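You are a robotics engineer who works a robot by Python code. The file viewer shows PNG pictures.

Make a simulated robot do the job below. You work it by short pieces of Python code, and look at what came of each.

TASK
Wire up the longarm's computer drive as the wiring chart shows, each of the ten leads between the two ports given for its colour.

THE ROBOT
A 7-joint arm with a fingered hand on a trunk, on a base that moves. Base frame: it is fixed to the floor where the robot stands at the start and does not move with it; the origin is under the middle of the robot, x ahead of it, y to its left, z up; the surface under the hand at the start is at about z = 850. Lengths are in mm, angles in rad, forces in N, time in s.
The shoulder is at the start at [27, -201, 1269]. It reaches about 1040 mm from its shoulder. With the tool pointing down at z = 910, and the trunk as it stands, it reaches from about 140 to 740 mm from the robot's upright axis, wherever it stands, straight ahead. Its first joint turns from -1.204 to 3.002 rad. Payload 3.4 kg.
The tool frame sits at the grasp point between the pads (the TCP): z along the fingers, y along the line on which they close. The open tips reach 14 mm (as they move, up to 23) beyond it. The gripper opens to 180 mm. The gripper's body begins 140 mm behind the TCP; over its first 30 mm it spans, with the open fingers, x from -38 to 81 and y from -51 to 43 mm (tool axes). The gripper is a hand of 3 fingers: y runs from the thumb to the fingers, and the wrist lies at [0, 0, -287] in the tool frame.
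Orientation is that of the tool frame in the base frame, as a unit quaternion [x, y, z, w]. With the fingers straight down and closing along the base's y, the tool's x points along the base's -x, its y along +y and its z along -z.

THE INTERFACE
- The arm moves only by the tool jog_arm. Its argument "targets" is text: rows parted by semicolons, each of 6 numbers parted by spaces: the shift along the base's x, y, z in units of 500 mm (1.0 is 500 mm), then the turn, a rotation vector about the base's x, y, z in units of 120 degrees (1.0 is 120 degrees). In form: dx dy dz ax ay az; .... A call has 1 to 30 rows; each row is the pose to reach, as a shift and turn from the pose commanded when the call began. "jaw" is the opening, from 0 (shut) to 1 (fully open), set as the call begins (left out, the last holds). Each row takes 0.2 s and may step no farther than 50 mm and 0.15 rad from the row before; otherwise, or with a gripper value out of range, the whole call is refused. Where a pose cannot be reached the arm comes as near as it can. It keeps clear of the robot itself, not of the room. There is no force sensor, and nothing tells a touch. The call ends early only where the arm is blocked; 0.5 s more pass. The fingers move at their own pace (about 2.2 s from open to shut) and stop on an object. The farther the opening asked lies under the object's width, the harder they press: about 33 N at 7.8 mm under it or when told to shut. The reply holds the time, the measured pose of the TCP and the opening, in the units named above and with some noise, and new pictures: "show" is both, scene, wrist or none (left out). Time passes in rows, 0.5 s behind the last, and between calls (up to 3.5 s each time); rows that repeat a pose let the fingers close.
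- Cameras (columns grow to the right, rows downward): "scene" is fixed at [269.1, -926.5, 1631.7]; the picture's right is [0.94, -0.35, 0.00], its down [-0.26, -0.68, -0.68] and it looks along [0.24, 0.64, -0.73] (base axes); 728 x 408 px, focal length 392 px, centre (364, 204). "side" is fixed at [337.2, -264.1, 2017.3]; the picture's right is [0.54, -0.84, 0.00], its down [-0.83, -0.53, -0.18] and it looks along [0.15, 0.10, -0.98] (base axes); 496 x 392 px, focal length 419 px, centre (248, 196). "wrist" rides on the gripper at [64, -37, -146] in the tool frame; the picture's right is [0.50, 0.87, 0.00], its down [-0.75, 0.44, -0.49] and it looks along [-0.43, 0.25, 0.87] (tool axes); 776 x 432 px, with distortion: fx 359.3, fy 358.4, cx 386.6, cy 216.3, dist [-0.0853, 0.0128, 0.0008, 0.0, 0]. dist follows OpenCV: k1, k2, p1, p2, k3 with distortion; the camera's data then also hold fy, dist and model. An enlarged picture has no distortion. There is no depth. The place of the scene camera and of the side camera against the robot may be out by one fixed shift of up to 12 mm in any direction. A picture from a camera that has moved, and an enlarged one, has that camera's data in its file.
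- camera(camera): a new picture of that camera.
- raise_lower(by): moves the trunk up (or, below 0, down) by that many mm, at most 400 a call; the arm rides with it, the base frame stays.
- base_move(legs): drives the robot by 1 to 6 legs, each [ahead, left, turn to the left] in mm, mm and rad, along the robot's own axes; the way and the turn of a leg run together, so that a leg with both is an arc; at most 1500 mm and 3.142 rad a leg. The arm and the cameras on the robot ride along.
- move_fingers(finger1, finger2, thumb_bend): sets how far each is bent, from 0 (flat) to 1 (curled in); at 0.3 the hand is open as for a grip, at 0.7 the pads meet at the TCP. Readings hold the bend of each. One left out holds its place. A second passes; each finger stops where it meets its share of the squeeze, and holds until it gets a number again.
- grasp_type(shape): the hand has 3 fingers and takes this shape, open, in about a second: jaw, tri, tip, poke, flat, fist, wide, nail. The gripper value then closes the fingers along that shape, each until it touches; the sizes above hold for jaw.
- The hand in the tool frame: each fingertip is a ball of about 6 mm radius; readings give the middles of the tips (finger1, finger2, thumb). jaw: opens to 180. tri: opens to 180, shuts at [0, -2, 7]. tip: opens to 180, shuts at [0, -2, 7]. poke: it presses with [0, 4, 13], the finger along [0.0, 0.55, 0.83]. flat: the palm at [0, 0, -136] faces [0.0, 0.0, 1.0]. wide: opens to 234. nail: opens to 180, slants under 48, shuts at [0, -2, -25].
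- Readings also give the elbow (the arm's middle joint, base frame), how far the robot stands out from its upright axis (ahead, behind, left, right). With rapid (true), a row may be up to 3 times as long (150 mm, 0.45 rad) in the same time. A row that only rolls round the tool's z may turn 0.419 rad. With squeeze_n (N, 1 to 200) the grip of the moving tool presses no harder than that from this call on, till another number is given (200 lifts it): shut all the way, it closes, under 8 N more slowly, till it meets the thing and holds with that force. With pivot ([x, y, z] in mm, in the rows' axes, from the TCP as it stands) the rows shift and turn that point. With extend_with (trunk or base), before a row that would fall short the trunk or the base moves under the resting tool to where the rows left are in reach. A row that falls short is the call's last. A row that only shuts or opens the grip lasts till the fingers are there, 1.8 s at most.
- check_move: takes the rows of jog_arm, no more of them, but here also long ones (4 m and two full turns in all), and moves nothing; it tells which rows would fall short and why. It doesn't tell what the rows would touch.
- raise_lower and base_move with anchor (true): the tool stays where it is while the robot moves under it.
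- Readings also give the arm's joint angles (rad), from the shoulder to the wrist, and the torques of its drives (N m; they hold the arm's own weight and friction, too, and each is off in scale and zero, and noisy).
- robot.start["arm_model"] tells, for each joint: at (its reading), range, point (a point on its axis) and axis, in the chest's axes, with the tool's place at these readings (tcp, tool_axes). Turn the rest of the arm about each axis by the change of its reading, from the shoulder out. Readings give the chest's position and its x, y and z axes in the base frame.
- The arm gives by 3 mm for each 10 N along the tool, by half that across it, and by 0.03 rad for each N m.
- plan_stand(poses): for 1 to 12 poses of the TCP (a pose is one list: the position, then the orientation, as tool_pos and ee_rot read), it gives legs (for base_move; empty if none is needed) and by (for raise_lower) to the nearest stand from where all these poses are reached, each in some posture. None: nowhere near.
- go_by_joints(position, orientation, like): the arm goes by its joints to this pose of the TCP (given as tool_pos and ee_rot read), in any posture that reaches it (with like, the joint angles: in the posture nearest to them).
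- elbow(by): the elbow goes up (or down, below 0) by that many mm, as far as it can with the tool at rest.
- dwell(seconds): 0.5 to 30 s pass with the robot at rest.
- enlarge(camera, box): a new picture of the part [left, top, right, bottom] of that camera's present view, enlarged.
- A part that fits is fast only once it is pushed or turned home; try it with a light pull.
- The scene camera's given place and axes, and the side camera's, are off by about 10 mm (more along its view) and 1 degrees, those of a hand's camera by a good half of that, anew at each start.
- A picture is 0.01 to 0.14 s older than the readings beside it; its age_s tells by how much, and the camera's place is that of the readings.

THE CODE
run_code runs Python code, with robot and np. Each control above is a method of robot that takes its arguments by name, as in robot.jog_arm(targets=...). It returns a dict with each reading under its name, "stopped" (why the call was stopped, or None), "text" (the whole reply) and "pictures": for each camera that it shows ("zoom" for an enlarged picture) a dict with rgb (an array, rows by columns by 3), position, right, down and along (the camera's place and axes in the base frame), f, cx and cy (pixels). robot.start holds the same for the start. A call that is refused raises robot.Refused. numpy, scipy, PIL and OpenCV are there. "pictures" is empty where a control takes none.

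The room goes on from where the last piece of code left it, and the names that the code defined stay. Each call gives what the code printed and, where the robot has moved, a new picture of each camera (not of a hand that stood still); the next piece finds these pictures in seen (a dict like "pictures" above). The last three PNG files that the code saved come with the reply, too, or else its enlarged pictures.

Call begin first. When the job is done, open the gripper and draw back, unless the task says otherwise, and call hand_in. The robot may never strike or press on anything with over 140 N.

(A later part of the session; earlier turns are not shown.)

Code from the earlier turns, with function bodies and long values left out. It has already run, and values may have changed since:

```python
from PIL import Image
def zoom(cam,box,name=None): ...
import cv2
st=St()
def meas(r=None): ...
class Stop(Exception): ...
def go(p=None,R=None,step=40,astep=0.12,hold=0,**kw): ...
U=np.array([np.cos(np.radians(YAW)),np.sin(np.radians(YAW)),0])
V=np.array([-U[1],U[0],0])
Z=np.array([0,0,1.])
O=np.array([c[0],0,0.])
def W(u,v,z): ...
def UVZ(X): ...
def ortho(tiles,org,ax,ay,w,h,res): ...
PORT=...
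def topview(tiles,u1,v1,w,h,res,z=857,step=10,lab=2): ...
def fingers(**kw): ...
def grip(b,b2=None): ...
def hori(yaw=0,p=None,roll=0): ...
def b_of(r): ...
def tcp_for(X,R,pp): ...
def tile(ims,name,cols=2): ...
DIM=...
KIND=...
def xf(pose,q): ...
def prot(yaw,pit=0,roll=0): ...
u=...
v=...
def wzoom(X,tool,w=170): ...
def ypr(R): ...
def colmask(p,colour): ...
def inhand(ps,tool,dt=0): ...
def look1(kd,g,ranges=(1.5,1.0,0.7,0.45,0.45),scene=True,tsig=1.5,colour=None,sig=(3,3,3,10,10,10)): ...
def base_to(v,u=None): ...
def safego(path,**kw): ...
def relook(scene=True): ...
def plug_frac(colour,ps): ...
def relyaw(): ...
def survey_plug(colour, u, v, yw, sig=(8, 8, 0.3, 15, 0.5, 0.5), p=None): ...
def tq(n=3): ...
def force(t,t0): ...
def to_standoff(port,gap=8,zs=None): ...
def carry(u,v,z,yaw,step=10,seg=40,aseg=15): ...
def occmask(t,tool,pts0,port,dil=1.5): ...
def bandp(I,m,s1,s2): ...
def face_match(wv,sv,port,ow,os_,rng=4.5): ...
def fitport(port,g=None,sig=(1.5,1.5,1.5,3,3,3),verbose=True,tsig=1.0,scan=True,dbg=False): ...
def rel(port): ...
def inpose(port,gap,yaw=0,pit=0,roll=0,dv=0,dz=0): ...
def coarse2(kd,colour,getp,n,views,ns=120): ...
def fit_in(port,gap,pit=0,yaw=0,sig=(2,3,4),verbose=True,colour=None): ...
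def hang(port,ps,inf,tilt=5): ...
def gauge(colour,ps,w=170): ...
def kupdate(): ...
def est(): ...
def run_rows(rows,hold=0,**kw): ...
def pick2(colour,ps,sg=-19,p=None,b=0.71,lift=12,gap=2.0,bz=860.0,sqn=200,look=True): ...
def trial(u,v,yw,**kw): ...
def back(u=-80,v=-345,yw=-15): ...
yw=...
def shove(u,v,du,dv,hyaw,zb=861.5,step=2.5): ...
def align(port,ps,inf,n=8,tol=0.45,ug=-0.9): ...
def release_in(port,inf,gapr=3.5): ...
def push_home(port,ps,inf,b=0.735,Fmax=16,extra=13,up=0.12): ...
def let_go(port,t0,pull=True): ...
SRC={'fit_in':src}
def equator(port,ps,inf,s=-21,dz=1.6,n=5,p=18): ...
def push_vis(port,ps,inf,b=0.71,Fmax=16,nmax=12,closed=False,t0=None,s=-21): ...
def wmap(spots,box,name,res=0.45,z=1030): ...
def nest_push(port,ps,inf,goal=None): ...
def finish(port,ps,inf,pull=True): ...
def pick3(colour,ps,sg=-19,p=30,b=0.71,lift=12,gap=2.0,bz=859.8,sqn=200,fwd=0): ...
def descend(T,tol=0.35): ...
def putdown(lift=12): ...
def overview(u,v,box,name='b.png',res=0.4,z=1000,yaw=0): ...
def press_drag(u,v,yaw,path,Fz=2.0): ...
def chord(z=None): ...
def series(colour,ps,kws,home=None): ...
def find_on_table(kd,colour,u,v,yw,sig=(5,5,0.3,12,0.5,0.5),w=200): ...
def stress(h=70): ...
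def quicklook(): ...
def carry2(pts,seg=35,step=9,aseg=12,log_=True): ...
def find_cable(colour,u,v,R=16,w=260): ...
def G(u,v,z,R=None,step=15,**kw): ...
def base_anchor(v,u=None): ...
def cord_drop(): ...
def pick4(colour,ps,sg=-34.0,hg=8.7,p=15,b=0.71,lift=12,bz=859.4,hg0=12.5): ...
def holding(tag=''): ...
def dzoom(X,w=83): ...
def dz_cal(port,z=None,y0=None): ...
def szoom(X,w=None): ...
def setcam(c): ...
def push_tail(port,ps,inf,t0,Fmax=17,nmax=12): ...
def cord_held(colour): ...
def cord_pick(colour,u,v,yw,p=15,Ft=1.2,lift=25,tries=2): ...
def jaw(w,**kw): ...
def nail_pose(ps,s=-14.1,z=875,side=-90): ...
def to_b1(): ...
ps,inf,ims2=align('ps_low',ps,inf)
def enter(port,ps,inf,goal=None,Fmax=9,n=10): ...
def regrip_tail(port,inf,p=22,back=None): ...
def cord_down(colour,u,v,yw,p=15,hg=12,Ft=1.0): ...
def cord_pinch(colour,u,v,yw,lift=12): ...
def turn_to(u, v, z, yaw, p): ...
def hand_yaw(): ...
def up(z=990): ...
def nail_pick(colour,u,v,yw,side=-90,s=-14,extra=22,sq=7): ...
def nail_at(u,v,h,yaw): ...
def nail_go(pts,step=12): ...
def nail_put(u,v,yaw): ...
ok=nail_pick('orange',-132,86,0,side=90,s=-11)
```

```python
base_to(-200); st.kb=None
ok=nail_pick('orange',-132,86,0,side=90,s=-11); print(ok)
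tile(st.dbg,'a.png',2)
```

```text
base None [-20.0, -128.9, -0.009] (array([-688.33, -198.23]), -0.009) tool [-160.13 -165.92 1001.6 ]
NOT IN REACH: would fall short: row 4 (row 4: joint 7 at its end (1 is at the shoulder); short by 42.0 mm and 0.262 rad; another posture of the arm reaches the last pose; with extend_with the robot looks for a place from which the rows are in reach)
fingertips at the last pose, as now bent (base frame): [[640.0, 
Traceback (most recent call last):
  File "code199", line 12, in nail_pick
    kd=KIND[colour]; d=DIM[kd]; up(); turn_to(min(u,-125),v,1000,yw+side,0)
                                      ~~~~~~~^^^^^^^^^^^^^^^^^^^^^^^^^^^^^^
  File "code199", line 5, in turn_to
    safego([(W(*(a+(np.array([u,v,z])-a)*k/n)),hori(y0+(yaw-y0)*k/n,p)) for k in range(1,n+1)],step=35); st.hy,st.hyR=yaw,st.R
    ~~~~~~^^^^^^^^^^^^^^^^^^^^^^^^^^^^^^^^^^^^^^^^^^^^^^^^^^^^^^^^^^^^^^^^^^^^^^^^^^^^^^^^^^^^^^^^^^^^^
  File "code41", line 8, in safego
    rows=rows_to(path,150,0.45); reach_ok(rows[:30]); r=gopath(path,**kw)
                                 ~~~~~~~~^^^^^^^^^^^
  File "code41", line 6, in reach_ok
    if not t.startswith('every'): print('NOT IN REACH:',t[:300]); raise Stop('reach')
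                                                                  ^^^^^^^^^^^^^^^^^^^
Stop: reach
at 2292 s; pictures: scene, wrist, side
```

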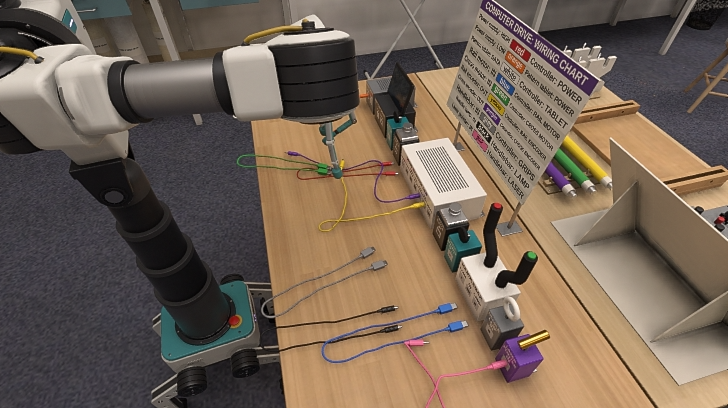

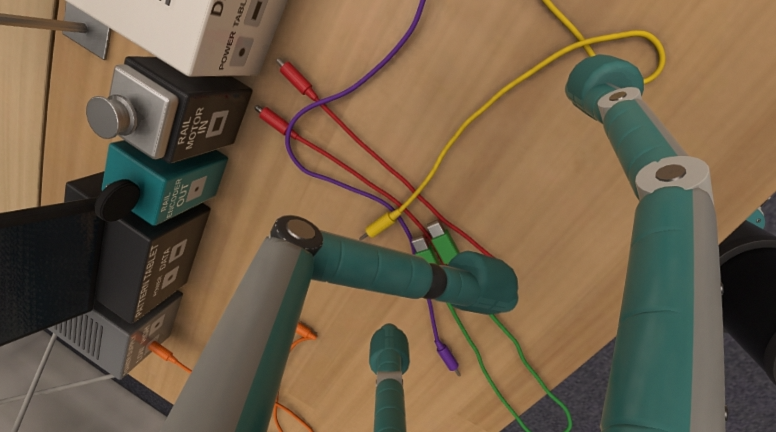

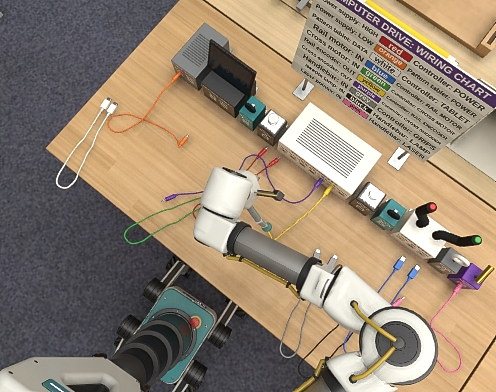

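```python
def nail_pose(ps,s=-14.1,z=875,side=-90):
    yw=ypr(ps[1])[0]; R=hori(yw+side,0); X=xf(ps,[s,0,0]); X[2]=z; ax=prot(yw).apply([1,0,0])
    dr=min([np.array(q) for q in ([0,-1,0],[.866,.5,0],[-.866,.5,0])],key=lambda q:abs(R.apply(q)@ax))
    return X-R.apply(dr*4.5+[0,0,-25]),R
base_to(20); st.kb=None
ok=nail_pick('orange',-132,86,0,side=-30,s=-11); print(ok)
tile(st.dbg,'a.png',2)
```

```text
base None [8.6, 83.9, -0.003] (array([-681.01,   16.36]), -0.003) tool [-152.83   41.93 1000.6 ]
orange at [-131.8   87.2  855.9] yaw 1.8 inl 0.89 score 330
nail down 857.9 [ 0.1 -0.4 -1.2] shut [[7.9, 2.0, -25.9], [-12.3, 7.3, -25.4], [0.3, -9.0, -26.4]] lifted [[7.9, 2.0, -25.9], [-12.3, 7.3, -25.4], [0.3, -9.0, -26.4]] 10.8
True
at 2322 s; pictures: scene, wrist, side, a.png
```

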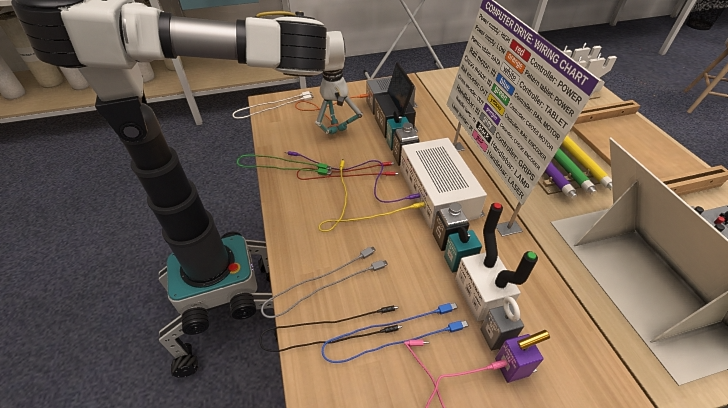

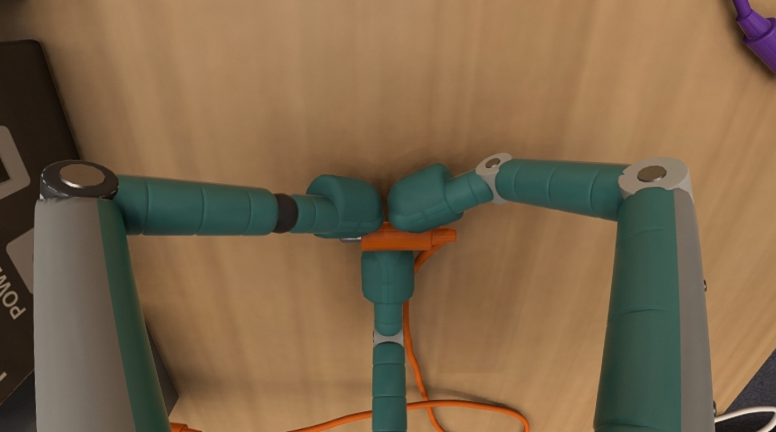

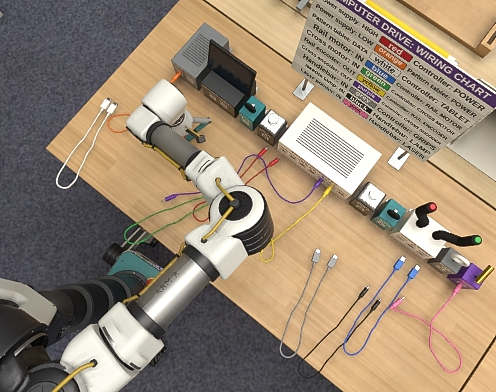

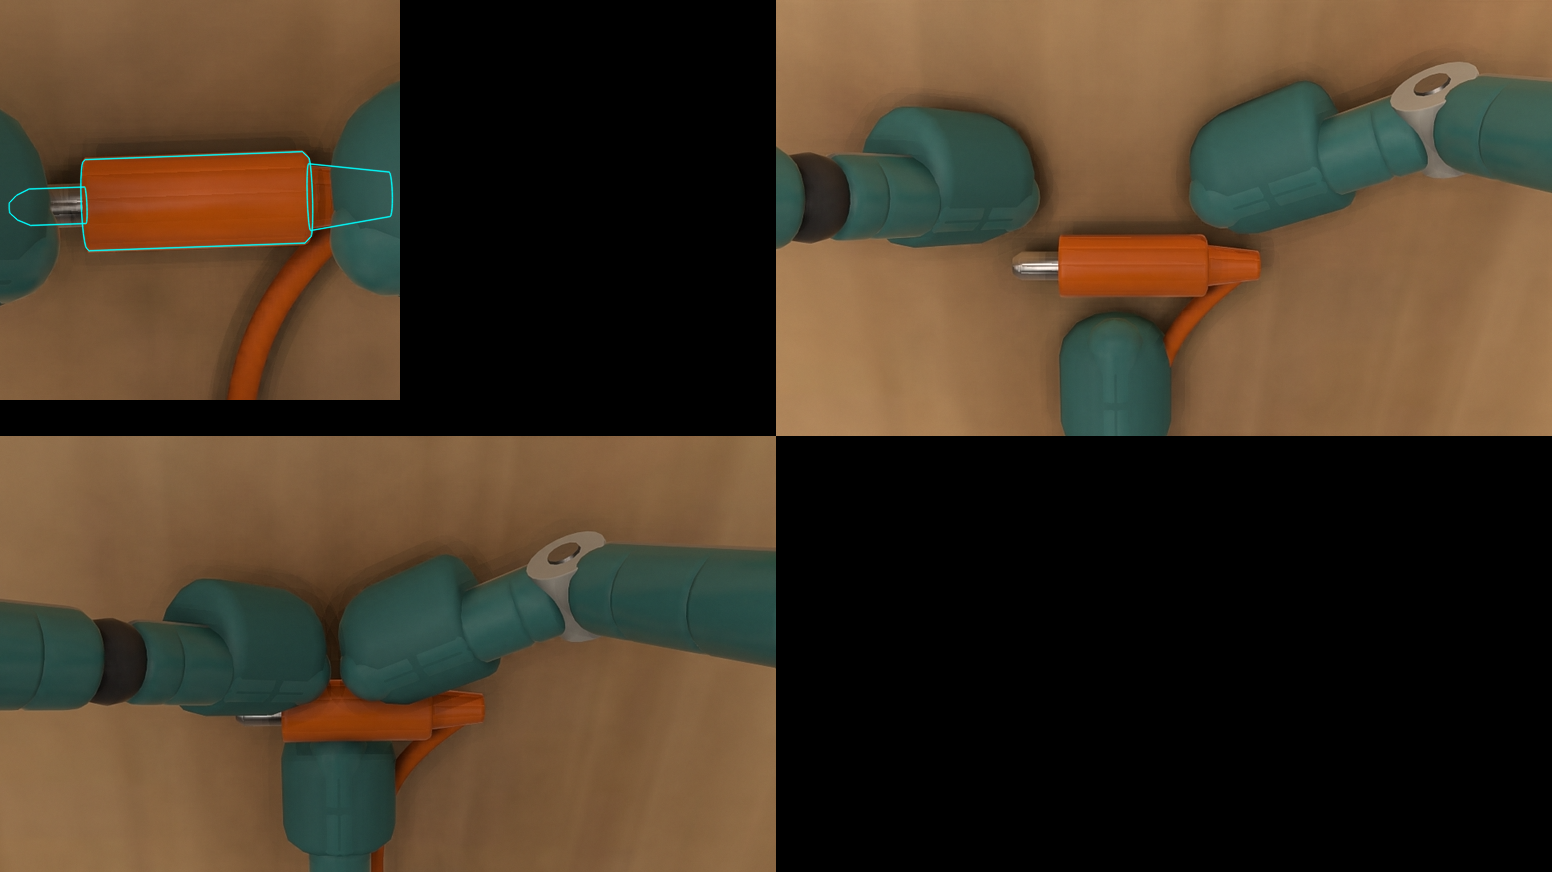

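```python
def nail_at(u,v,h,yaw):
    return nail_pose((W(u,v,856),prot(yaw)),st.ns,858.5+h,st.nside)
nail_go([(-140,65,20,-35),(-165,45,20,-70),(-190,35,15,-100)],step=10); nail_put(-190,35,-100)
up(); to_b1(); turn_to(-180,80,960,-100,20)
ps,top=survey_plug('orange',-190,35,-100,p=20)
tile([top],'a.png',1)
```

```text
[-194.   52.  849.] 10.2 [ 1.34  0.42 -1.89  1.85  1.24 -1.24  0.72]
[[36.7, 22.5, 7.7], [-36.9, 22.0, 7.7], [-0.2, 52.9, -37.8]]
orange at [-187.3   34.8  855.6] yaw -96.9 inl 0.77 score 200
  blocked area left/right mm2 [0.0, 0.0]
at 2344 s; pictures: scene, wrist, side, a.png
```

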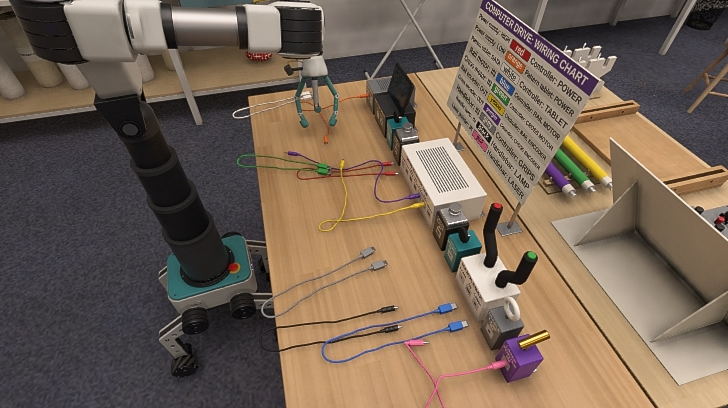

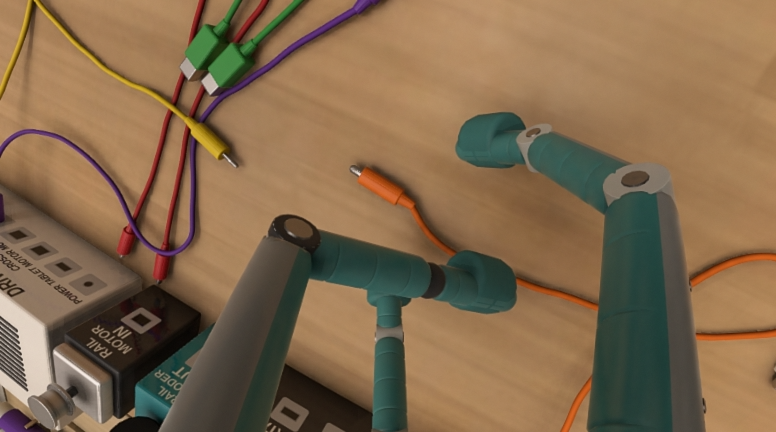

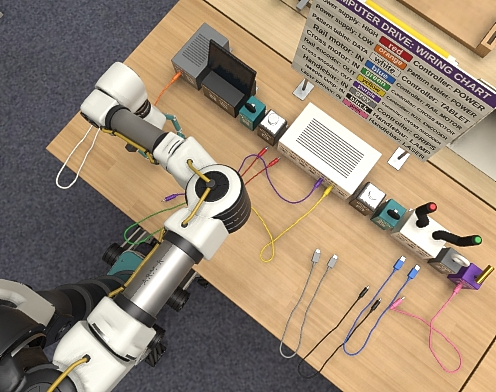

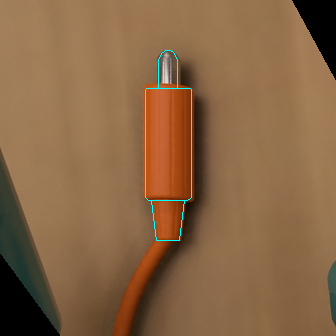

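```python
def bring(port,pts,gap=8):
    go(st.p+Z*12,step=8); quicklook(); carry2(pts+[(-50,PORT[port],889,0)])
    ps,im=relook(); ps,inf,im=to_standoff(port,gap=gap); ps,inf,ims=align(port,ps,inf); return ps,inf,[im]+ims[-1:]
ps2,ims=pick4('orange',ps,p=20)
ps,inf,ims2=bring('tab_power',[(-160,50,880,-70),(-100,80,885,-25)])
tile(ims[1:]+ims2,'a.png',1)
```

```text
orange at [-188.1   34.7  856.6] yaw -96.4 inl 0.67 score 231
err [-0.5  0.9  0.2] rise -0.4 closed [[5.1, 3.2, 6.1], [-3.6, 1.6, 6.0]] lifted [[5.1, 3.2, 6.1], [-3.6, 1.6, 6.0]]
plug [-201.1   29.3  864.2] ypr [-100.2   -1.8   -0. ] inl 0.71 balls [-39.7  -0.1   9.7] [-38.9   8.7  10.3]
frac 0.54 relyaw -3.7
LOST near [-196.   30.  874.] frac 0.41
Traceback (most recent call last):
  File "code203", line 5, in <module>
    ps,inf,ims2=bring('tab_power',[(-160,50,880,-70),(-100,80,885,-25)])
                ~~~~~^^^^^^^^^^^^^^^^^^^^^^^^^^^^^^^^^^^^^^^^^^^^^^^^^^^
  File "code203", line 2, in bring
    go(st.p+Z*12,step=8); quicklook(); carry2(pts+[(-50,PORT[port],889,0)])
                          ~~~~~~~~~^^
  File "code140", line 5, in quicklook
    if fr<0.55: print('LOST near',UVZ(g[0]).round(0),'frac %.2f'%fr); raise Stop('grip')
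                                                                      ^^^^^^^^^^^^^^^^^^
Stop: grip
at 2361 s; pictures: scene, wrist, side, 3856_zoom.png, 3857_zoom.png, 3859_zoom.png
```

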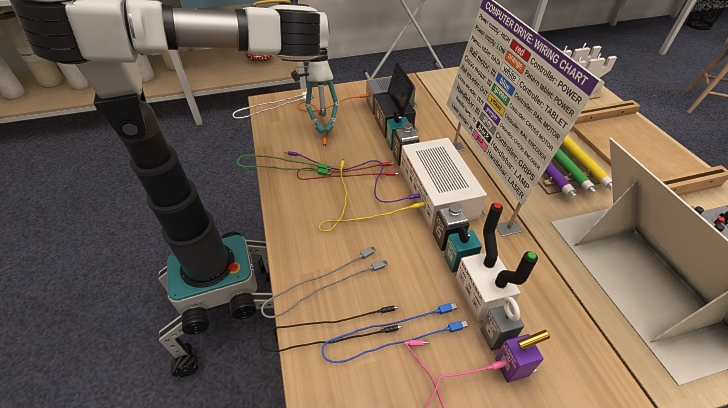

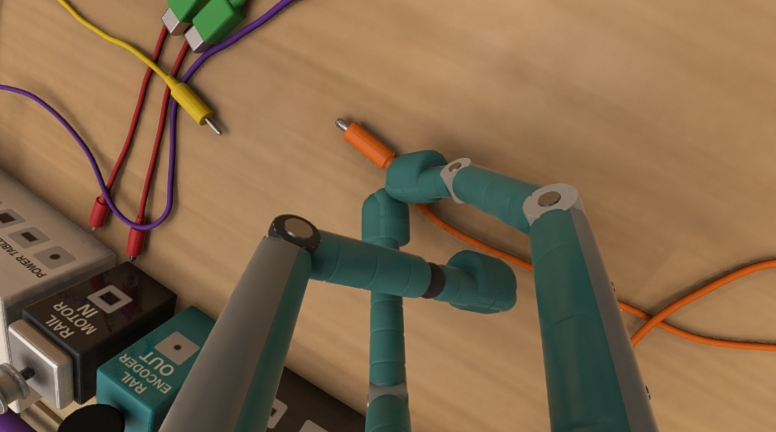

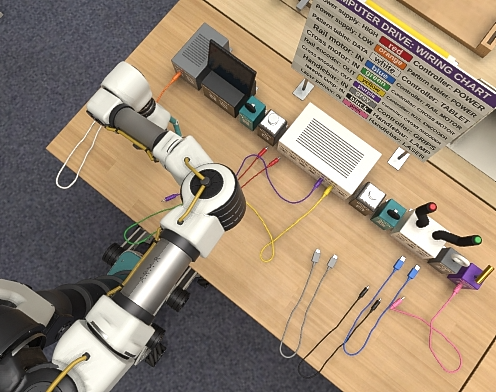

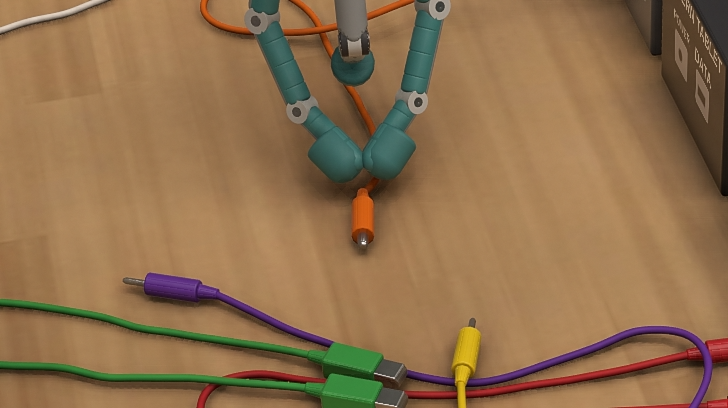

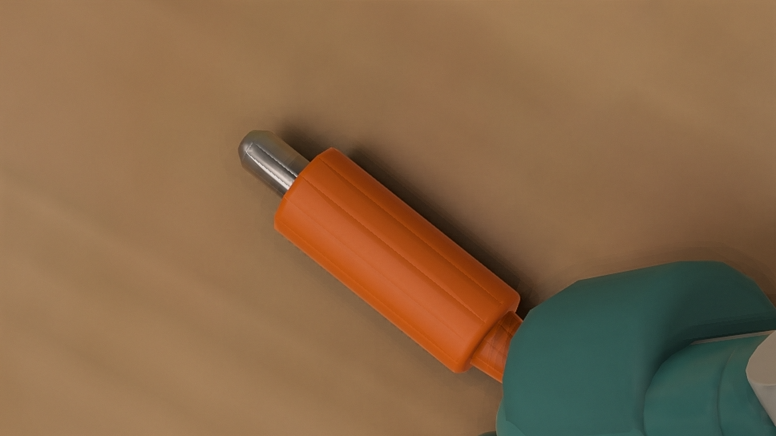

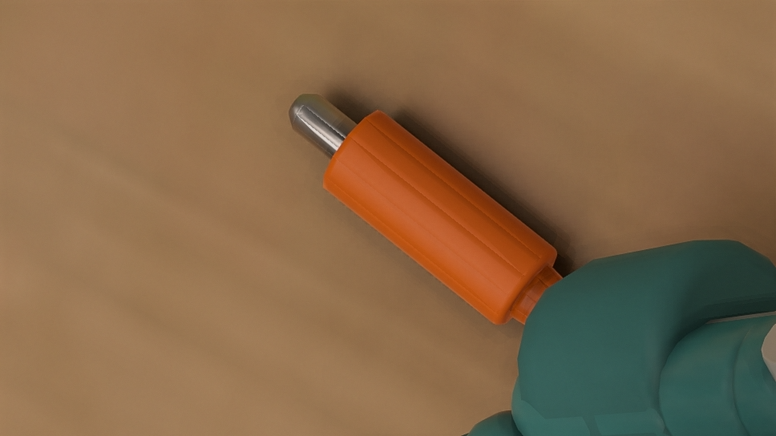

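```python
def pick4(colour,ps,sg=-34.5,hg=8.7,p=15,b=0.71,lift=12,bz=859.0,hg0=12.0,Ft=0.9):
    kd=KIND[colour];d=DIM[kd];pp=np.array([0,hg*0.577,7.1]);yw=ypr(ps[1])[0];R=hori(yw,p)
    X=xf(ps,[sg,0,0]);X[2]=bz
    grip(b_of(22))
    go(tcp_for(X+Z*20,R,pp),R,step=15); e=(est()-st.p)*[1,1,0]
    for h in (15,11): go(tcp_for(X+Z*h,R,pp)-e,step=3)
    ps,im0=find_on_table(kd,colour,*UVZ(ps[0])[:2],yw,(1.5,1.5,.3,4,.5,.5)); ps=(ps[0]+(est()-meas()[0])*[1,1,0],ps[1])
    X=xf(ps,[sg,0,0]);X[2]=bz; yw=ypr(ps[1])[0]; R=hori(yw,p); T=tcp_for(X,R,pp)
    go(st.p+(T+Z*9-est()),R,step=5); grip(b_of(hg0/0.866))
    for h in (6.5,4.5,3.2):
        e=T+Z*h-est(); go(st.p+e*[.7,.7,1],step=2)
    t0=tq(4)
    for k in range(16):
        e=T-est()
        if e[2]>-0.25: break
        go(st.p+e*[.4,.4,0]-Z*0.5,step=2); F=force(tq(2),t0)
        if F[2]<-Ft and force(tq(2),t0)[2]<-Ft: break
    e=UVZ(est()-T+O); st.dbg=[zoom('wrist',[300,135,480,236])]; z0=est()[2]
    grip(b); f0=st.last['fingertips'][:2]; z1=est()[2]
    go(st.p+Z*lift,step=20); f2=st.last['fingertips'][:2]
    print('err',e.round(1),'F',F.round(1),'closed',f0,'lifted',f2)
    st.colour=colour; st.dbg.append(zoom('wrist',[300,135,480,236])); st.pk=ps
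    g=(meas()[0]+meas()[1].apply(np.mean(f2,0))-Z*5+prot(yw).apply([35.5,0,0]),prot(yw))
    ps,inf,im=look1(kd,g,colour=colour,tsig=1.0,scene=st.usescene); fr=plug_frac(colour,ps)
    st.H=inhand(ps,meas(),inf['dt']); st.frac=fr; print('frac %.2f relyaw %.1f'%(fr,relyaw()))
    return ps,[im0,im]
st.usescene=True
ps,top=survey_plug('orange',-190,28,-100,p=15)
ps2,ims=pick4('orange',ps,p=15)
tile([top]+ims[1:]+st.dbg,'a.png',2)
```

```text
orange at [-195.5   25.   855.6] yaw -101.1 inl 0.79 score 239
  blocked area left/right mm2 [0.0, 0.0]
orange at [-195.2   25.4  856. ] yaw -100.4 inl 0.68 score 254
err [-0.9 -0.  -0.2] F [-0.1 -0.7 -1.4] closed [[-1.4, 5.9, 4.8], [5.8, -6.5, 3.5]] lifted [[3.6, 5.2, 5.7], [4.1, -5.5, 3.3]]
plug [-187.8   43.2  873.8] ypr [-86.    7.1   0. ] inl 0.76 balls [-17.6  -3.2   0.8] [-7.8 -6.   4.8]
frac 0.00 relyaw 14.0
at 2384 s; pictures: scene, wrist, side, a.png
```

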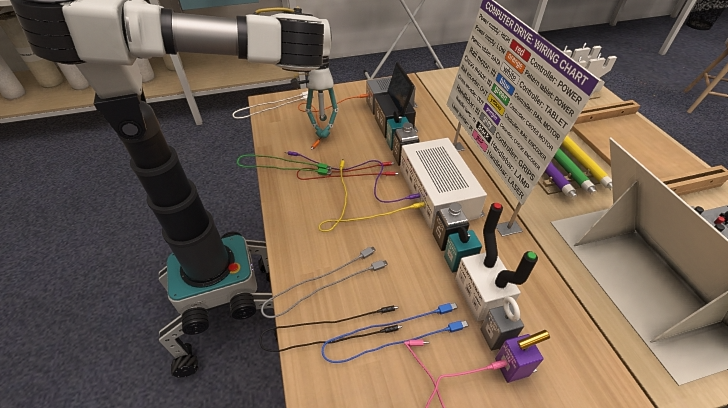

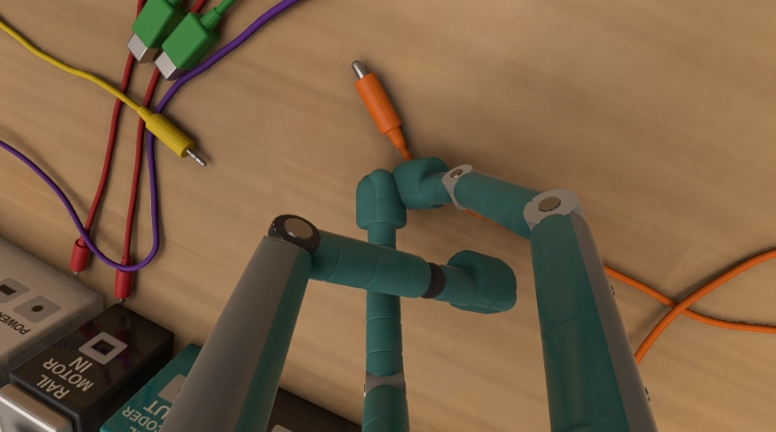

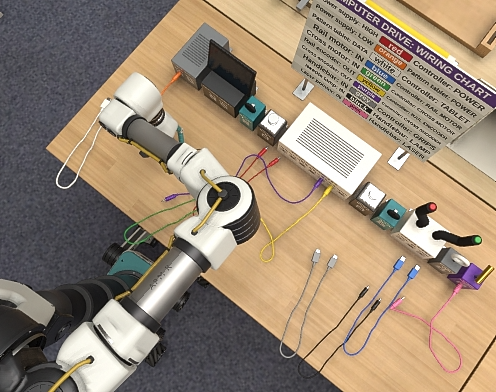

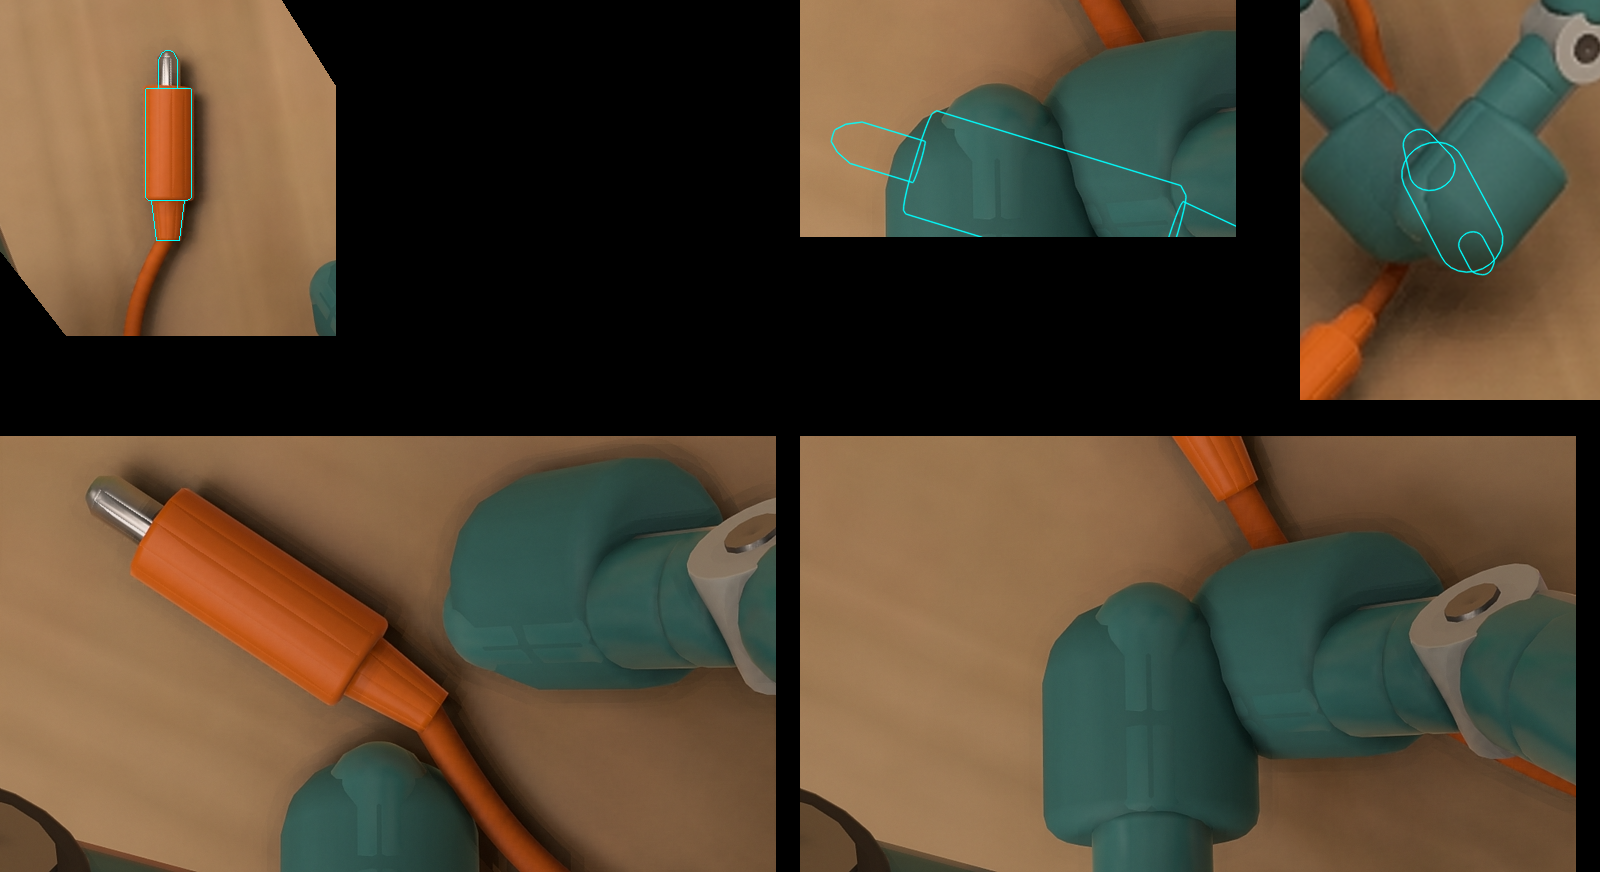

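```python
def pick4(colour,ps,sg=-34.2,hg=8.7,p=15,b=0.71,lift=12,bz=859.7,hg0=12.0):
    kd=KIND[colour];d=DIM[kd];pp=np.array([0,hg*0.577,7.1]);yw=ypr(ps[1])[0];R=hori(yw,p)
    X=xf(ps,[sg,0,0]);X[2]=bz
    grip(b_of(22))
    go(tcp_for(X+Z*20,R,pp),R,step=15); e=(est()-st.p)*[1,1,0]
    for h in (15,11): go(tcp_for(X+Z*h,R,pp)-e,step=3)
    ps,im0=find_on_table(kd,colour,*UVZ(ps[0])[:2],yw,(1.5,1.5,.3,4,.5,.5)); ps=(ps[0]+(est()-meas()[0])*[1,1,0],ps[1])
    X=xf(ps,[sg,0,0]);X[2]=bz; yw=ypr(ps[1])[0]; R=hori(yw,p); T=tcp_for(X,R,pp)
    go(st.p+(T+Z*9-est()),R,step=5); grip(b_of(hg0/0.866))
    for h in (6.5,4.5,2.8):
        e=T+Z*h-est(); go(st.p+e*[.7,.7,1],step=2)
    t0=tq(4)
    for att in range(3):
        descend(T,tol=0.3); F=force(tq(4),t0)
        if F[2]>-0.9: break
        T=T*[1,1,0]+Z*(est()[2]+0.35*-F[2]+0.5); go(st.p+Z*3.2,step=2); print('  touched',F.round(1))
    e=UVZ(est()-T+O); st.dbg=[zoom('wrist',[300,135,480,236])]; zb=(est()+R.apply(pp))[2]
    grip(b); f0=st.last['fingertips'][:2]
    go(st.p+Z*lift,step=20); f2=st.last['fingertips'][:2]
    print('err',e.round(1),'bz %.1f'%zb,'F',F.round(1),'closed',f0,'lifted',f2)
    st.colour=colour; st.dbg.append(zoom('wrist',[300,135,480,236])); st.pk=ps
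    g=(meas()[0]+meas()[1].apply(np.mean(f2,0))-Z*5+prot(yw).apply([35.5,0,0]),prot(yw))
    if plug_frac(colour,g)<0.4: print('not in the hand'); return None,[im0]
    ps,inf,im=look1(kd,g,colour=colour,tsig=1.0,scene=st.usescene); fr=plug_frac(colour,ps)
    st.H=inhand(ps,meas(),inf['dt']); st.frac=fr; print('frac %.2f relyaw %.1f'%(fr,relyaw()))
    go(st.p+Z*12,step=8)
    try: quicklook()
    except Stop: return None,[im0,im]
    return ps,[im0,im]
def find_wide(colour,u,v,yw,rad=35):
    # blob search for a plug that was knocked aside; the hand must be over it with open fingers
    kd=KIND[colour]; tool=meas(); w=wzoom(W(u,v,856),tool,520); res=0.5; Rr=rad+45
    top=ortho([w],W(u+Rr,v+Rr,856),-V,-U,2*Rr,2*Rr,res); m=colmask(dict(rgb=top),colour).astype(np.uint8); m[top.max(2)==0]=0
    m=cv2.morphologyEx(m,cv2.MORPH_CLOSE,np.ones((3,3),np.uint8)); body=cv2.morphologyEx(m,cv2.MORPH_OPEN,cv2.getStructuringElement(cv2.MORPH_ELLIPSE,(17,17)))
    n,lab,stt,cen=cv2.connectedComponentsWithStats(body); c0=np.array([u,v])-14*np.array([np.cos(np.radians(yw)),np.sin(np.radians(yw))]); o=[]
    for i in range(1,n):
        if stt[i,4]*res*res<120: continue
        y,x=np.nonzero(lab==i); P=np.c_[u+Rr-y*res,v+Rr-x*res]; c=P.mean(0); a=np.linalg.eigh(np.cov(P.T))[1][:,1]
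        def cnt(sn):
            Q=np.array([c+sn*a*s+np.array([-a[1],a[0]])*l for s in np.arange(17,23,.5) for l in (-1.5,0,1.5)]); ij=np.clip(((np.array([u+Rr,v+Rr])-Q)/res).astype(int),0,len(m)-1); return m[ij[:,0],ij[:,1]].mean()
        if cnt(1)>cnt(-1): a=-a
        y_=np.degrees(np.arctan2(a[1],a[0])); y_+=360*round((yw-y_)/360); o.append((np.linalg.norm(c-c0),*(c+14*a),y_))
    st.top=top; o.sort(); print('blobs',np.round(o,0).tolist())
    if not o: Image.fromarray(top).save('a.png'); raise Stop('no plug')
    return o[0][1:]
grip(b_of(42)); go(st.p+Z*50,step=15); fingers(finger1=0.4,finger2=0.4)
u,v,yw=find_wide('orange',-205,18,-120)
ps,top=survey_plug('orange',u,v,yw,sig=(4,4,.3,8,.5,.5),p=15)
ps2,ims=pick4('orange',ps,p=15)
tile([top]+ims[1:]+st.dbg,'a.png',2)
```

```text
blobs []
Traceback (most recent call last):
  File "code205", line 47, in <module>
    u,v,yw=find_wide('orange',-205,18,-120)
           ~~~~~~~~~^^^^^^^^^^^^^^^^^^^^^^^
  File "code205", line 44, in find_wide
    if not o: Image.fromarray(top).save('a.png'); raise Stop('no plug')
                                                  ^^^^^^^^^^^^^^^^^^^^^
Stop: no plug
at 2387 s; pictures: scene, wrist, side, a.png
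```

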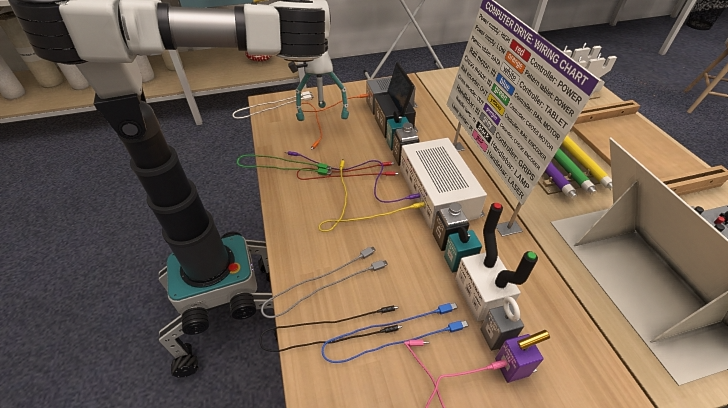

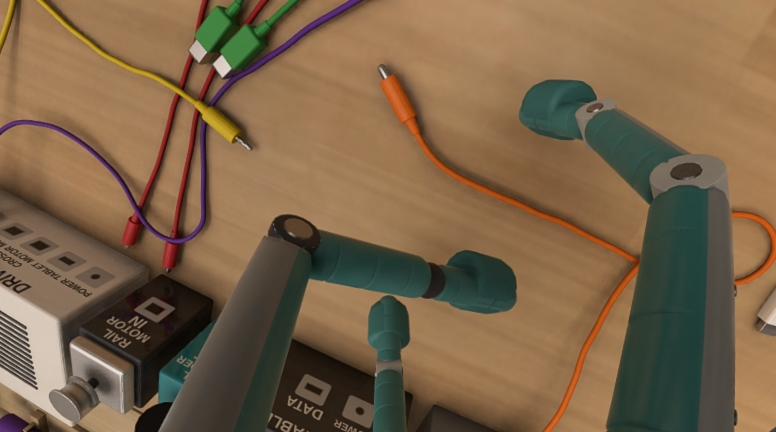

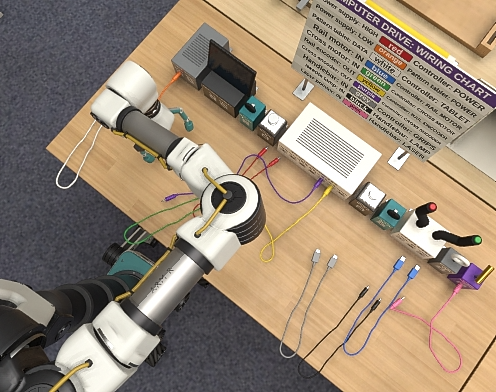

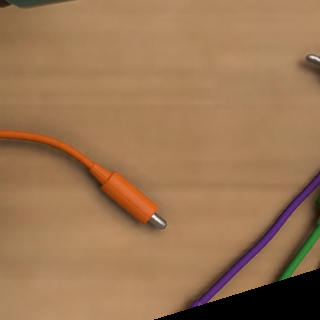

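```python
hsv=cv2.cvtColor(st.top,cv2.COLOR_RGB2HSV); print([tuple(hsv[y,x]) for y,x in ((195,128),(192,132),(198,124),(188,135),(100,100),(215,125),(185,145))])
src=SRC['colmask'].replace("(h>4)&(h<14)&(s>195)","(h>4)&(h<14)&(s>172)"); SRC['colmask']=src; exec(src)
u,v,yw=find_wide('orange',-205,18,-120)
ps,top=survey_plug('orange',u,v,yw,sig=(4,4,.3,8,.5,.5),p=15)
ps2,ims=pick4('orange',ps,p=15)
tile([top]+ims[1:]+st.dbg,'a.png',2)
```

```text
[(np.uint8(10), np.uint8(195), np.uint8(211)), (np.uint8(11), np.uint8(200), np.uint8(216)), (np.uint8(11), np.uint8(218), np.uint8(193)), (np.uint8(11), np.uint8(214), np.uint8(191)), (np.uint8(15), np.uint8(122), np.uint8(170)), (np.uint8(13), np.uint8(117), np.uint8(98)), (np.uint8(14), np.uint8(120), np.uint8(153))]
blobs [[25.0, -231.0, 25.0, -130.0]]
orange at [-233.5   22.5  856.1] yaw -129.1 inl 0.71 score 443
  blocked area left/right mm2 [0.0, 0.0]
orange at [-232.7   22.7  856.8] yaw -129.6 inl 0.63 score 449
err [0.2 0.5 0.1] bz 859.8 F [-0.2 -0.  -0.2] closed [[5.3, 1.0, 5.3], [-6.2, 1.3, 6.6]] lifted [[5.0, 2.4, 6.9], [-5.1, 1.1, 5.1]]
not in the hand
at 2403 s; pictures: scene, wrist, side, a.png
```

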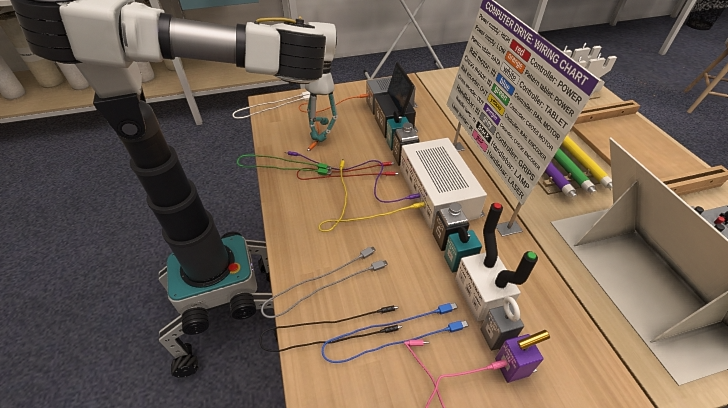

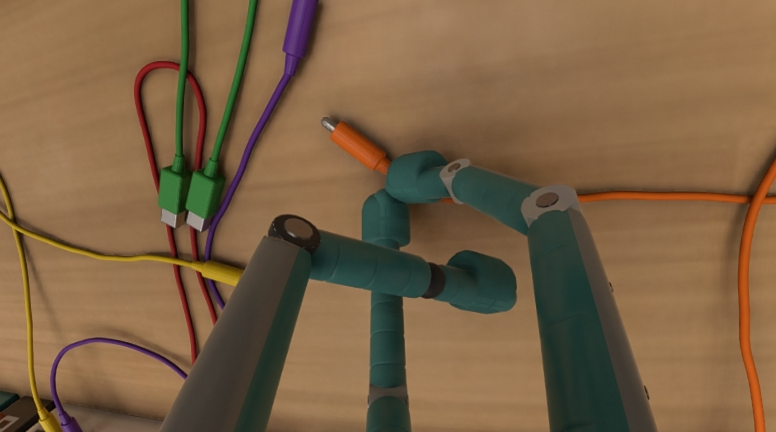

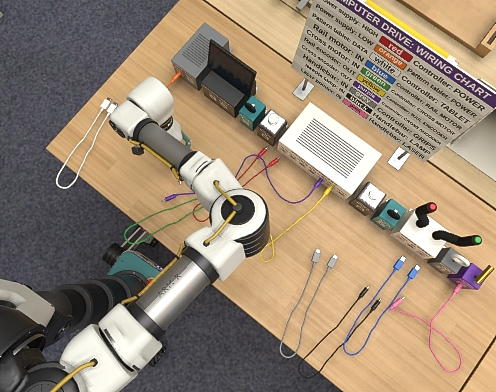

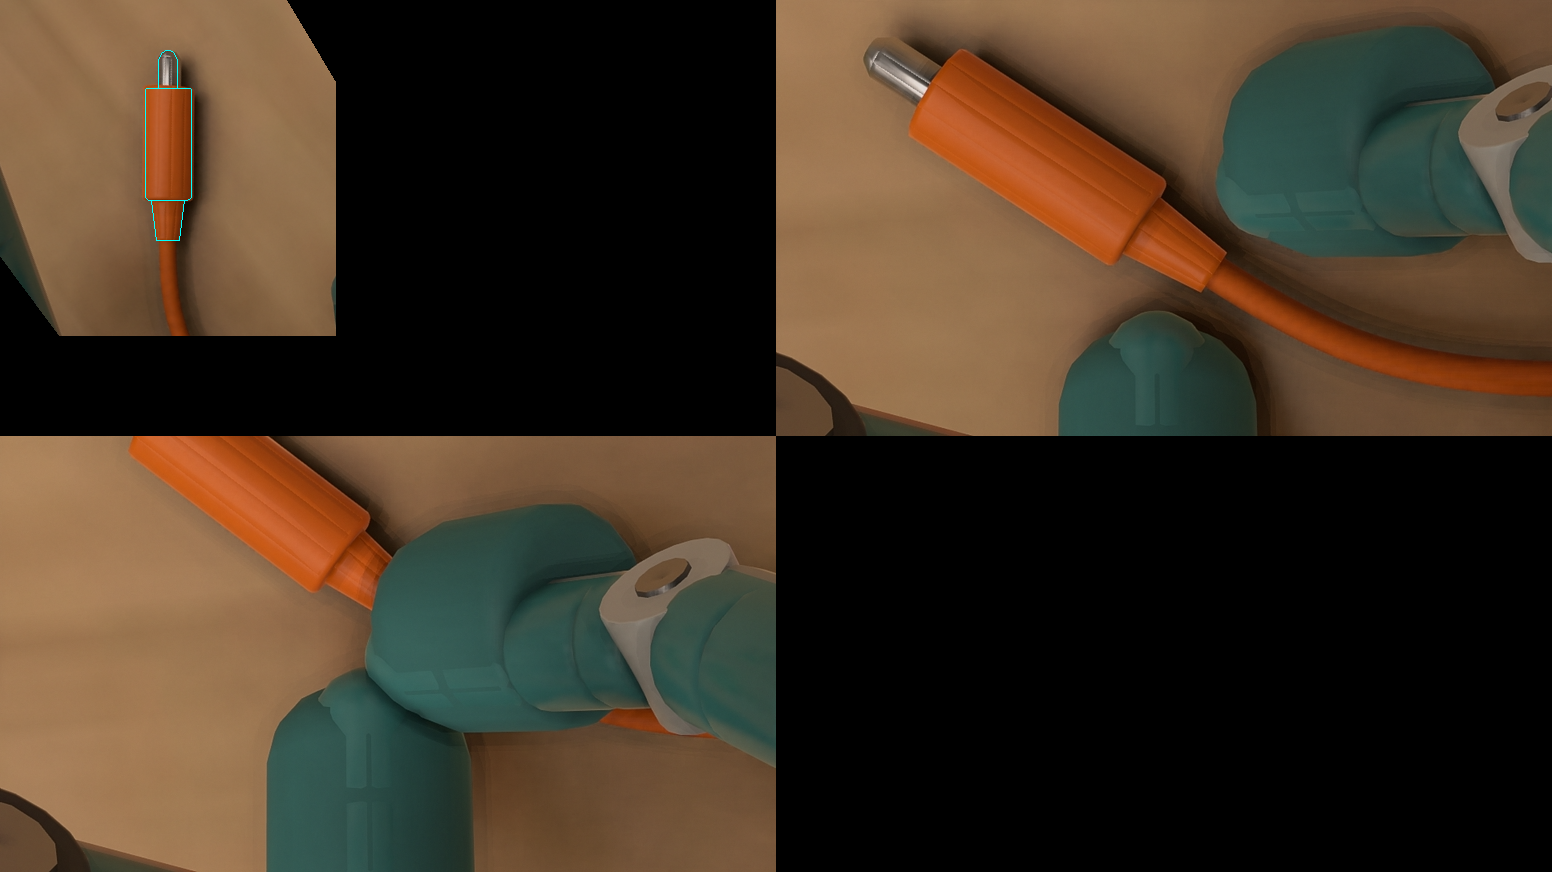

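```python
def look_over(colour,u,v,yw):
    grip(b_of(42)); go(st.p*[1,1,0]+Z*max(st.p[2],925),step=15); fingers(finger1=0.4,finger2=0.4)
    return find_wide(colour,u,v,yw)
u,v,yw=look_over('orange',-236,20,-130)
ok=nail_pick('orange',u,v,yw,side=30); print(ok)
if ok:
    nail_go([(-190,40,20,-90),(-130,70,20,-50),(-85,88,15,-20)],step=10); nail_put(-85,88,-20)
    up(); to_b1(); turn_to(-120,100,960,-20,16)
    ps,top=survey_plug('orange',-85,88,-20,p=16); tile([top],'a.png',1)
```

```text
blobs [[8.0, -244.0, 19.0, -134.0]]
orange at [-245.2   18.6  856.6] yaw -134.0 inl 0.61 score 397
nail down 857.3 [ 0.2  0.2 -1.5] shut [[13.4, 7.8, -25.9], [-7.0, 3.4, -26.2], [0.6, -9.9, -26.1]] lifted [[12.6, 8.1, -24.9], [-7.8, 1.8, -26.7], [0.2, -9.5, -26.4]] 12.1
True
[-97. 102. 851.] 11.5 [ 1.43  0.18 -1.98  1.42  1.48 -1.13 -1.94]
[[37.8, 22.3, 8.2], [-37.8, 22.3, 8.1], [0.9, 52.9, -37.7]]
orange at [-102.   144.5  856.4] yaw 13.1 inl 0.00 score -118
Traceback (most recent call last):
  File "code207", line 9, in <module>
    ps,top=survey_plug('orange',-85,88,-20,p=16); tile([top],'a.png',1)
           ~~~~~~~~~~~^^^^^^^^^^^^^^^^^^^^^^^^^^
  File "code66", line 12, in survey_plug
    ps,im=find_on_table(kd,colour,u,v,yw,sig,w=240); tool=meas(); t=wzoom(xf(ps,[-15,0,0]),tool,260)
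          ~~~~~~~~~~~~~^^^^^^^^^^^^^^^^^^^^^^^^^^^^
  File "code139", line 7, in find_on_table
    if sc<120: tile([im,wz_],'a.png',2); raise Stop('plug not found')
                                         ^^^^^^^^^^^^^^^^^^^^^^^^^^^^
Stop: plug not found
at 2459 s; pictures: scene, wrist, side, a.png
```

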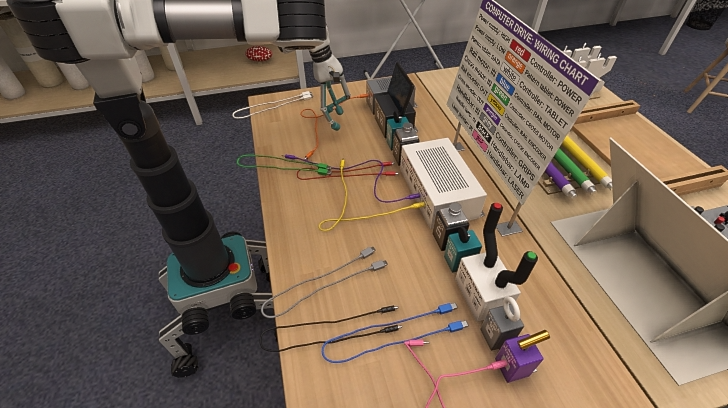

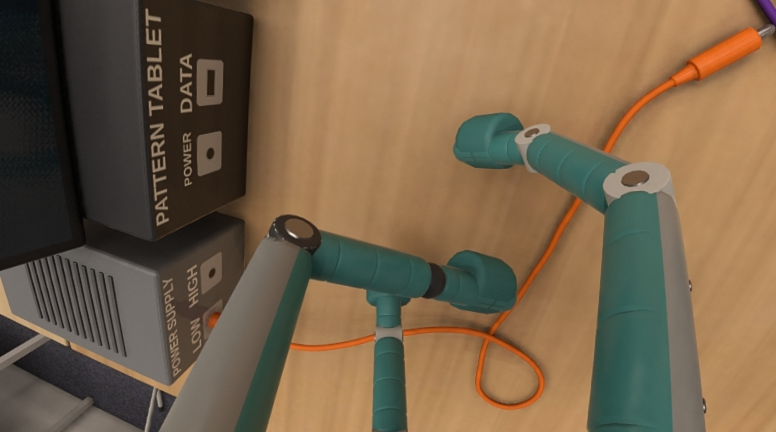

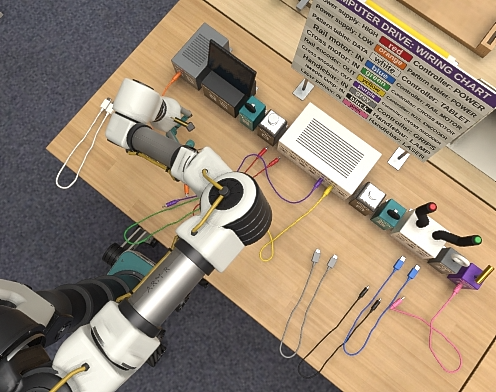

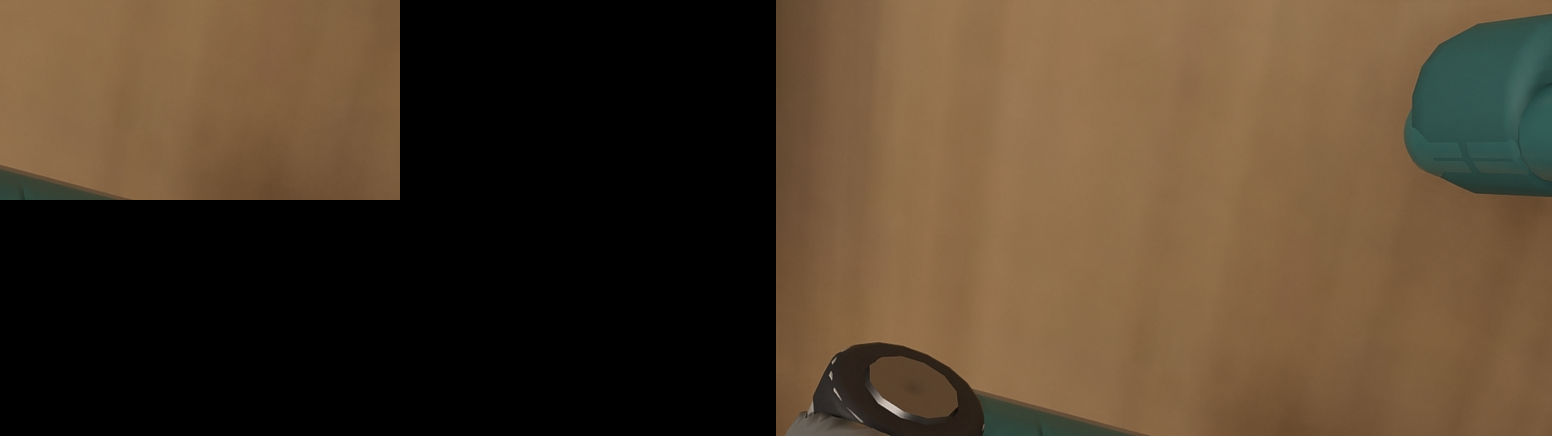

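```python
up(); turn_to(-200,30,1000,-130,15); fingers(finger1=0.3,finger2=0.3)
tool=meas(); t=wzoom(W(-220,0,853),tool,776)
Image.fromarray(topview([t],-80,140,300,300,0.3,855,step=20,lab=2)).save('b.png')
```

```text
at 2465 s; pictures: scene, wrist, side, b.png
```

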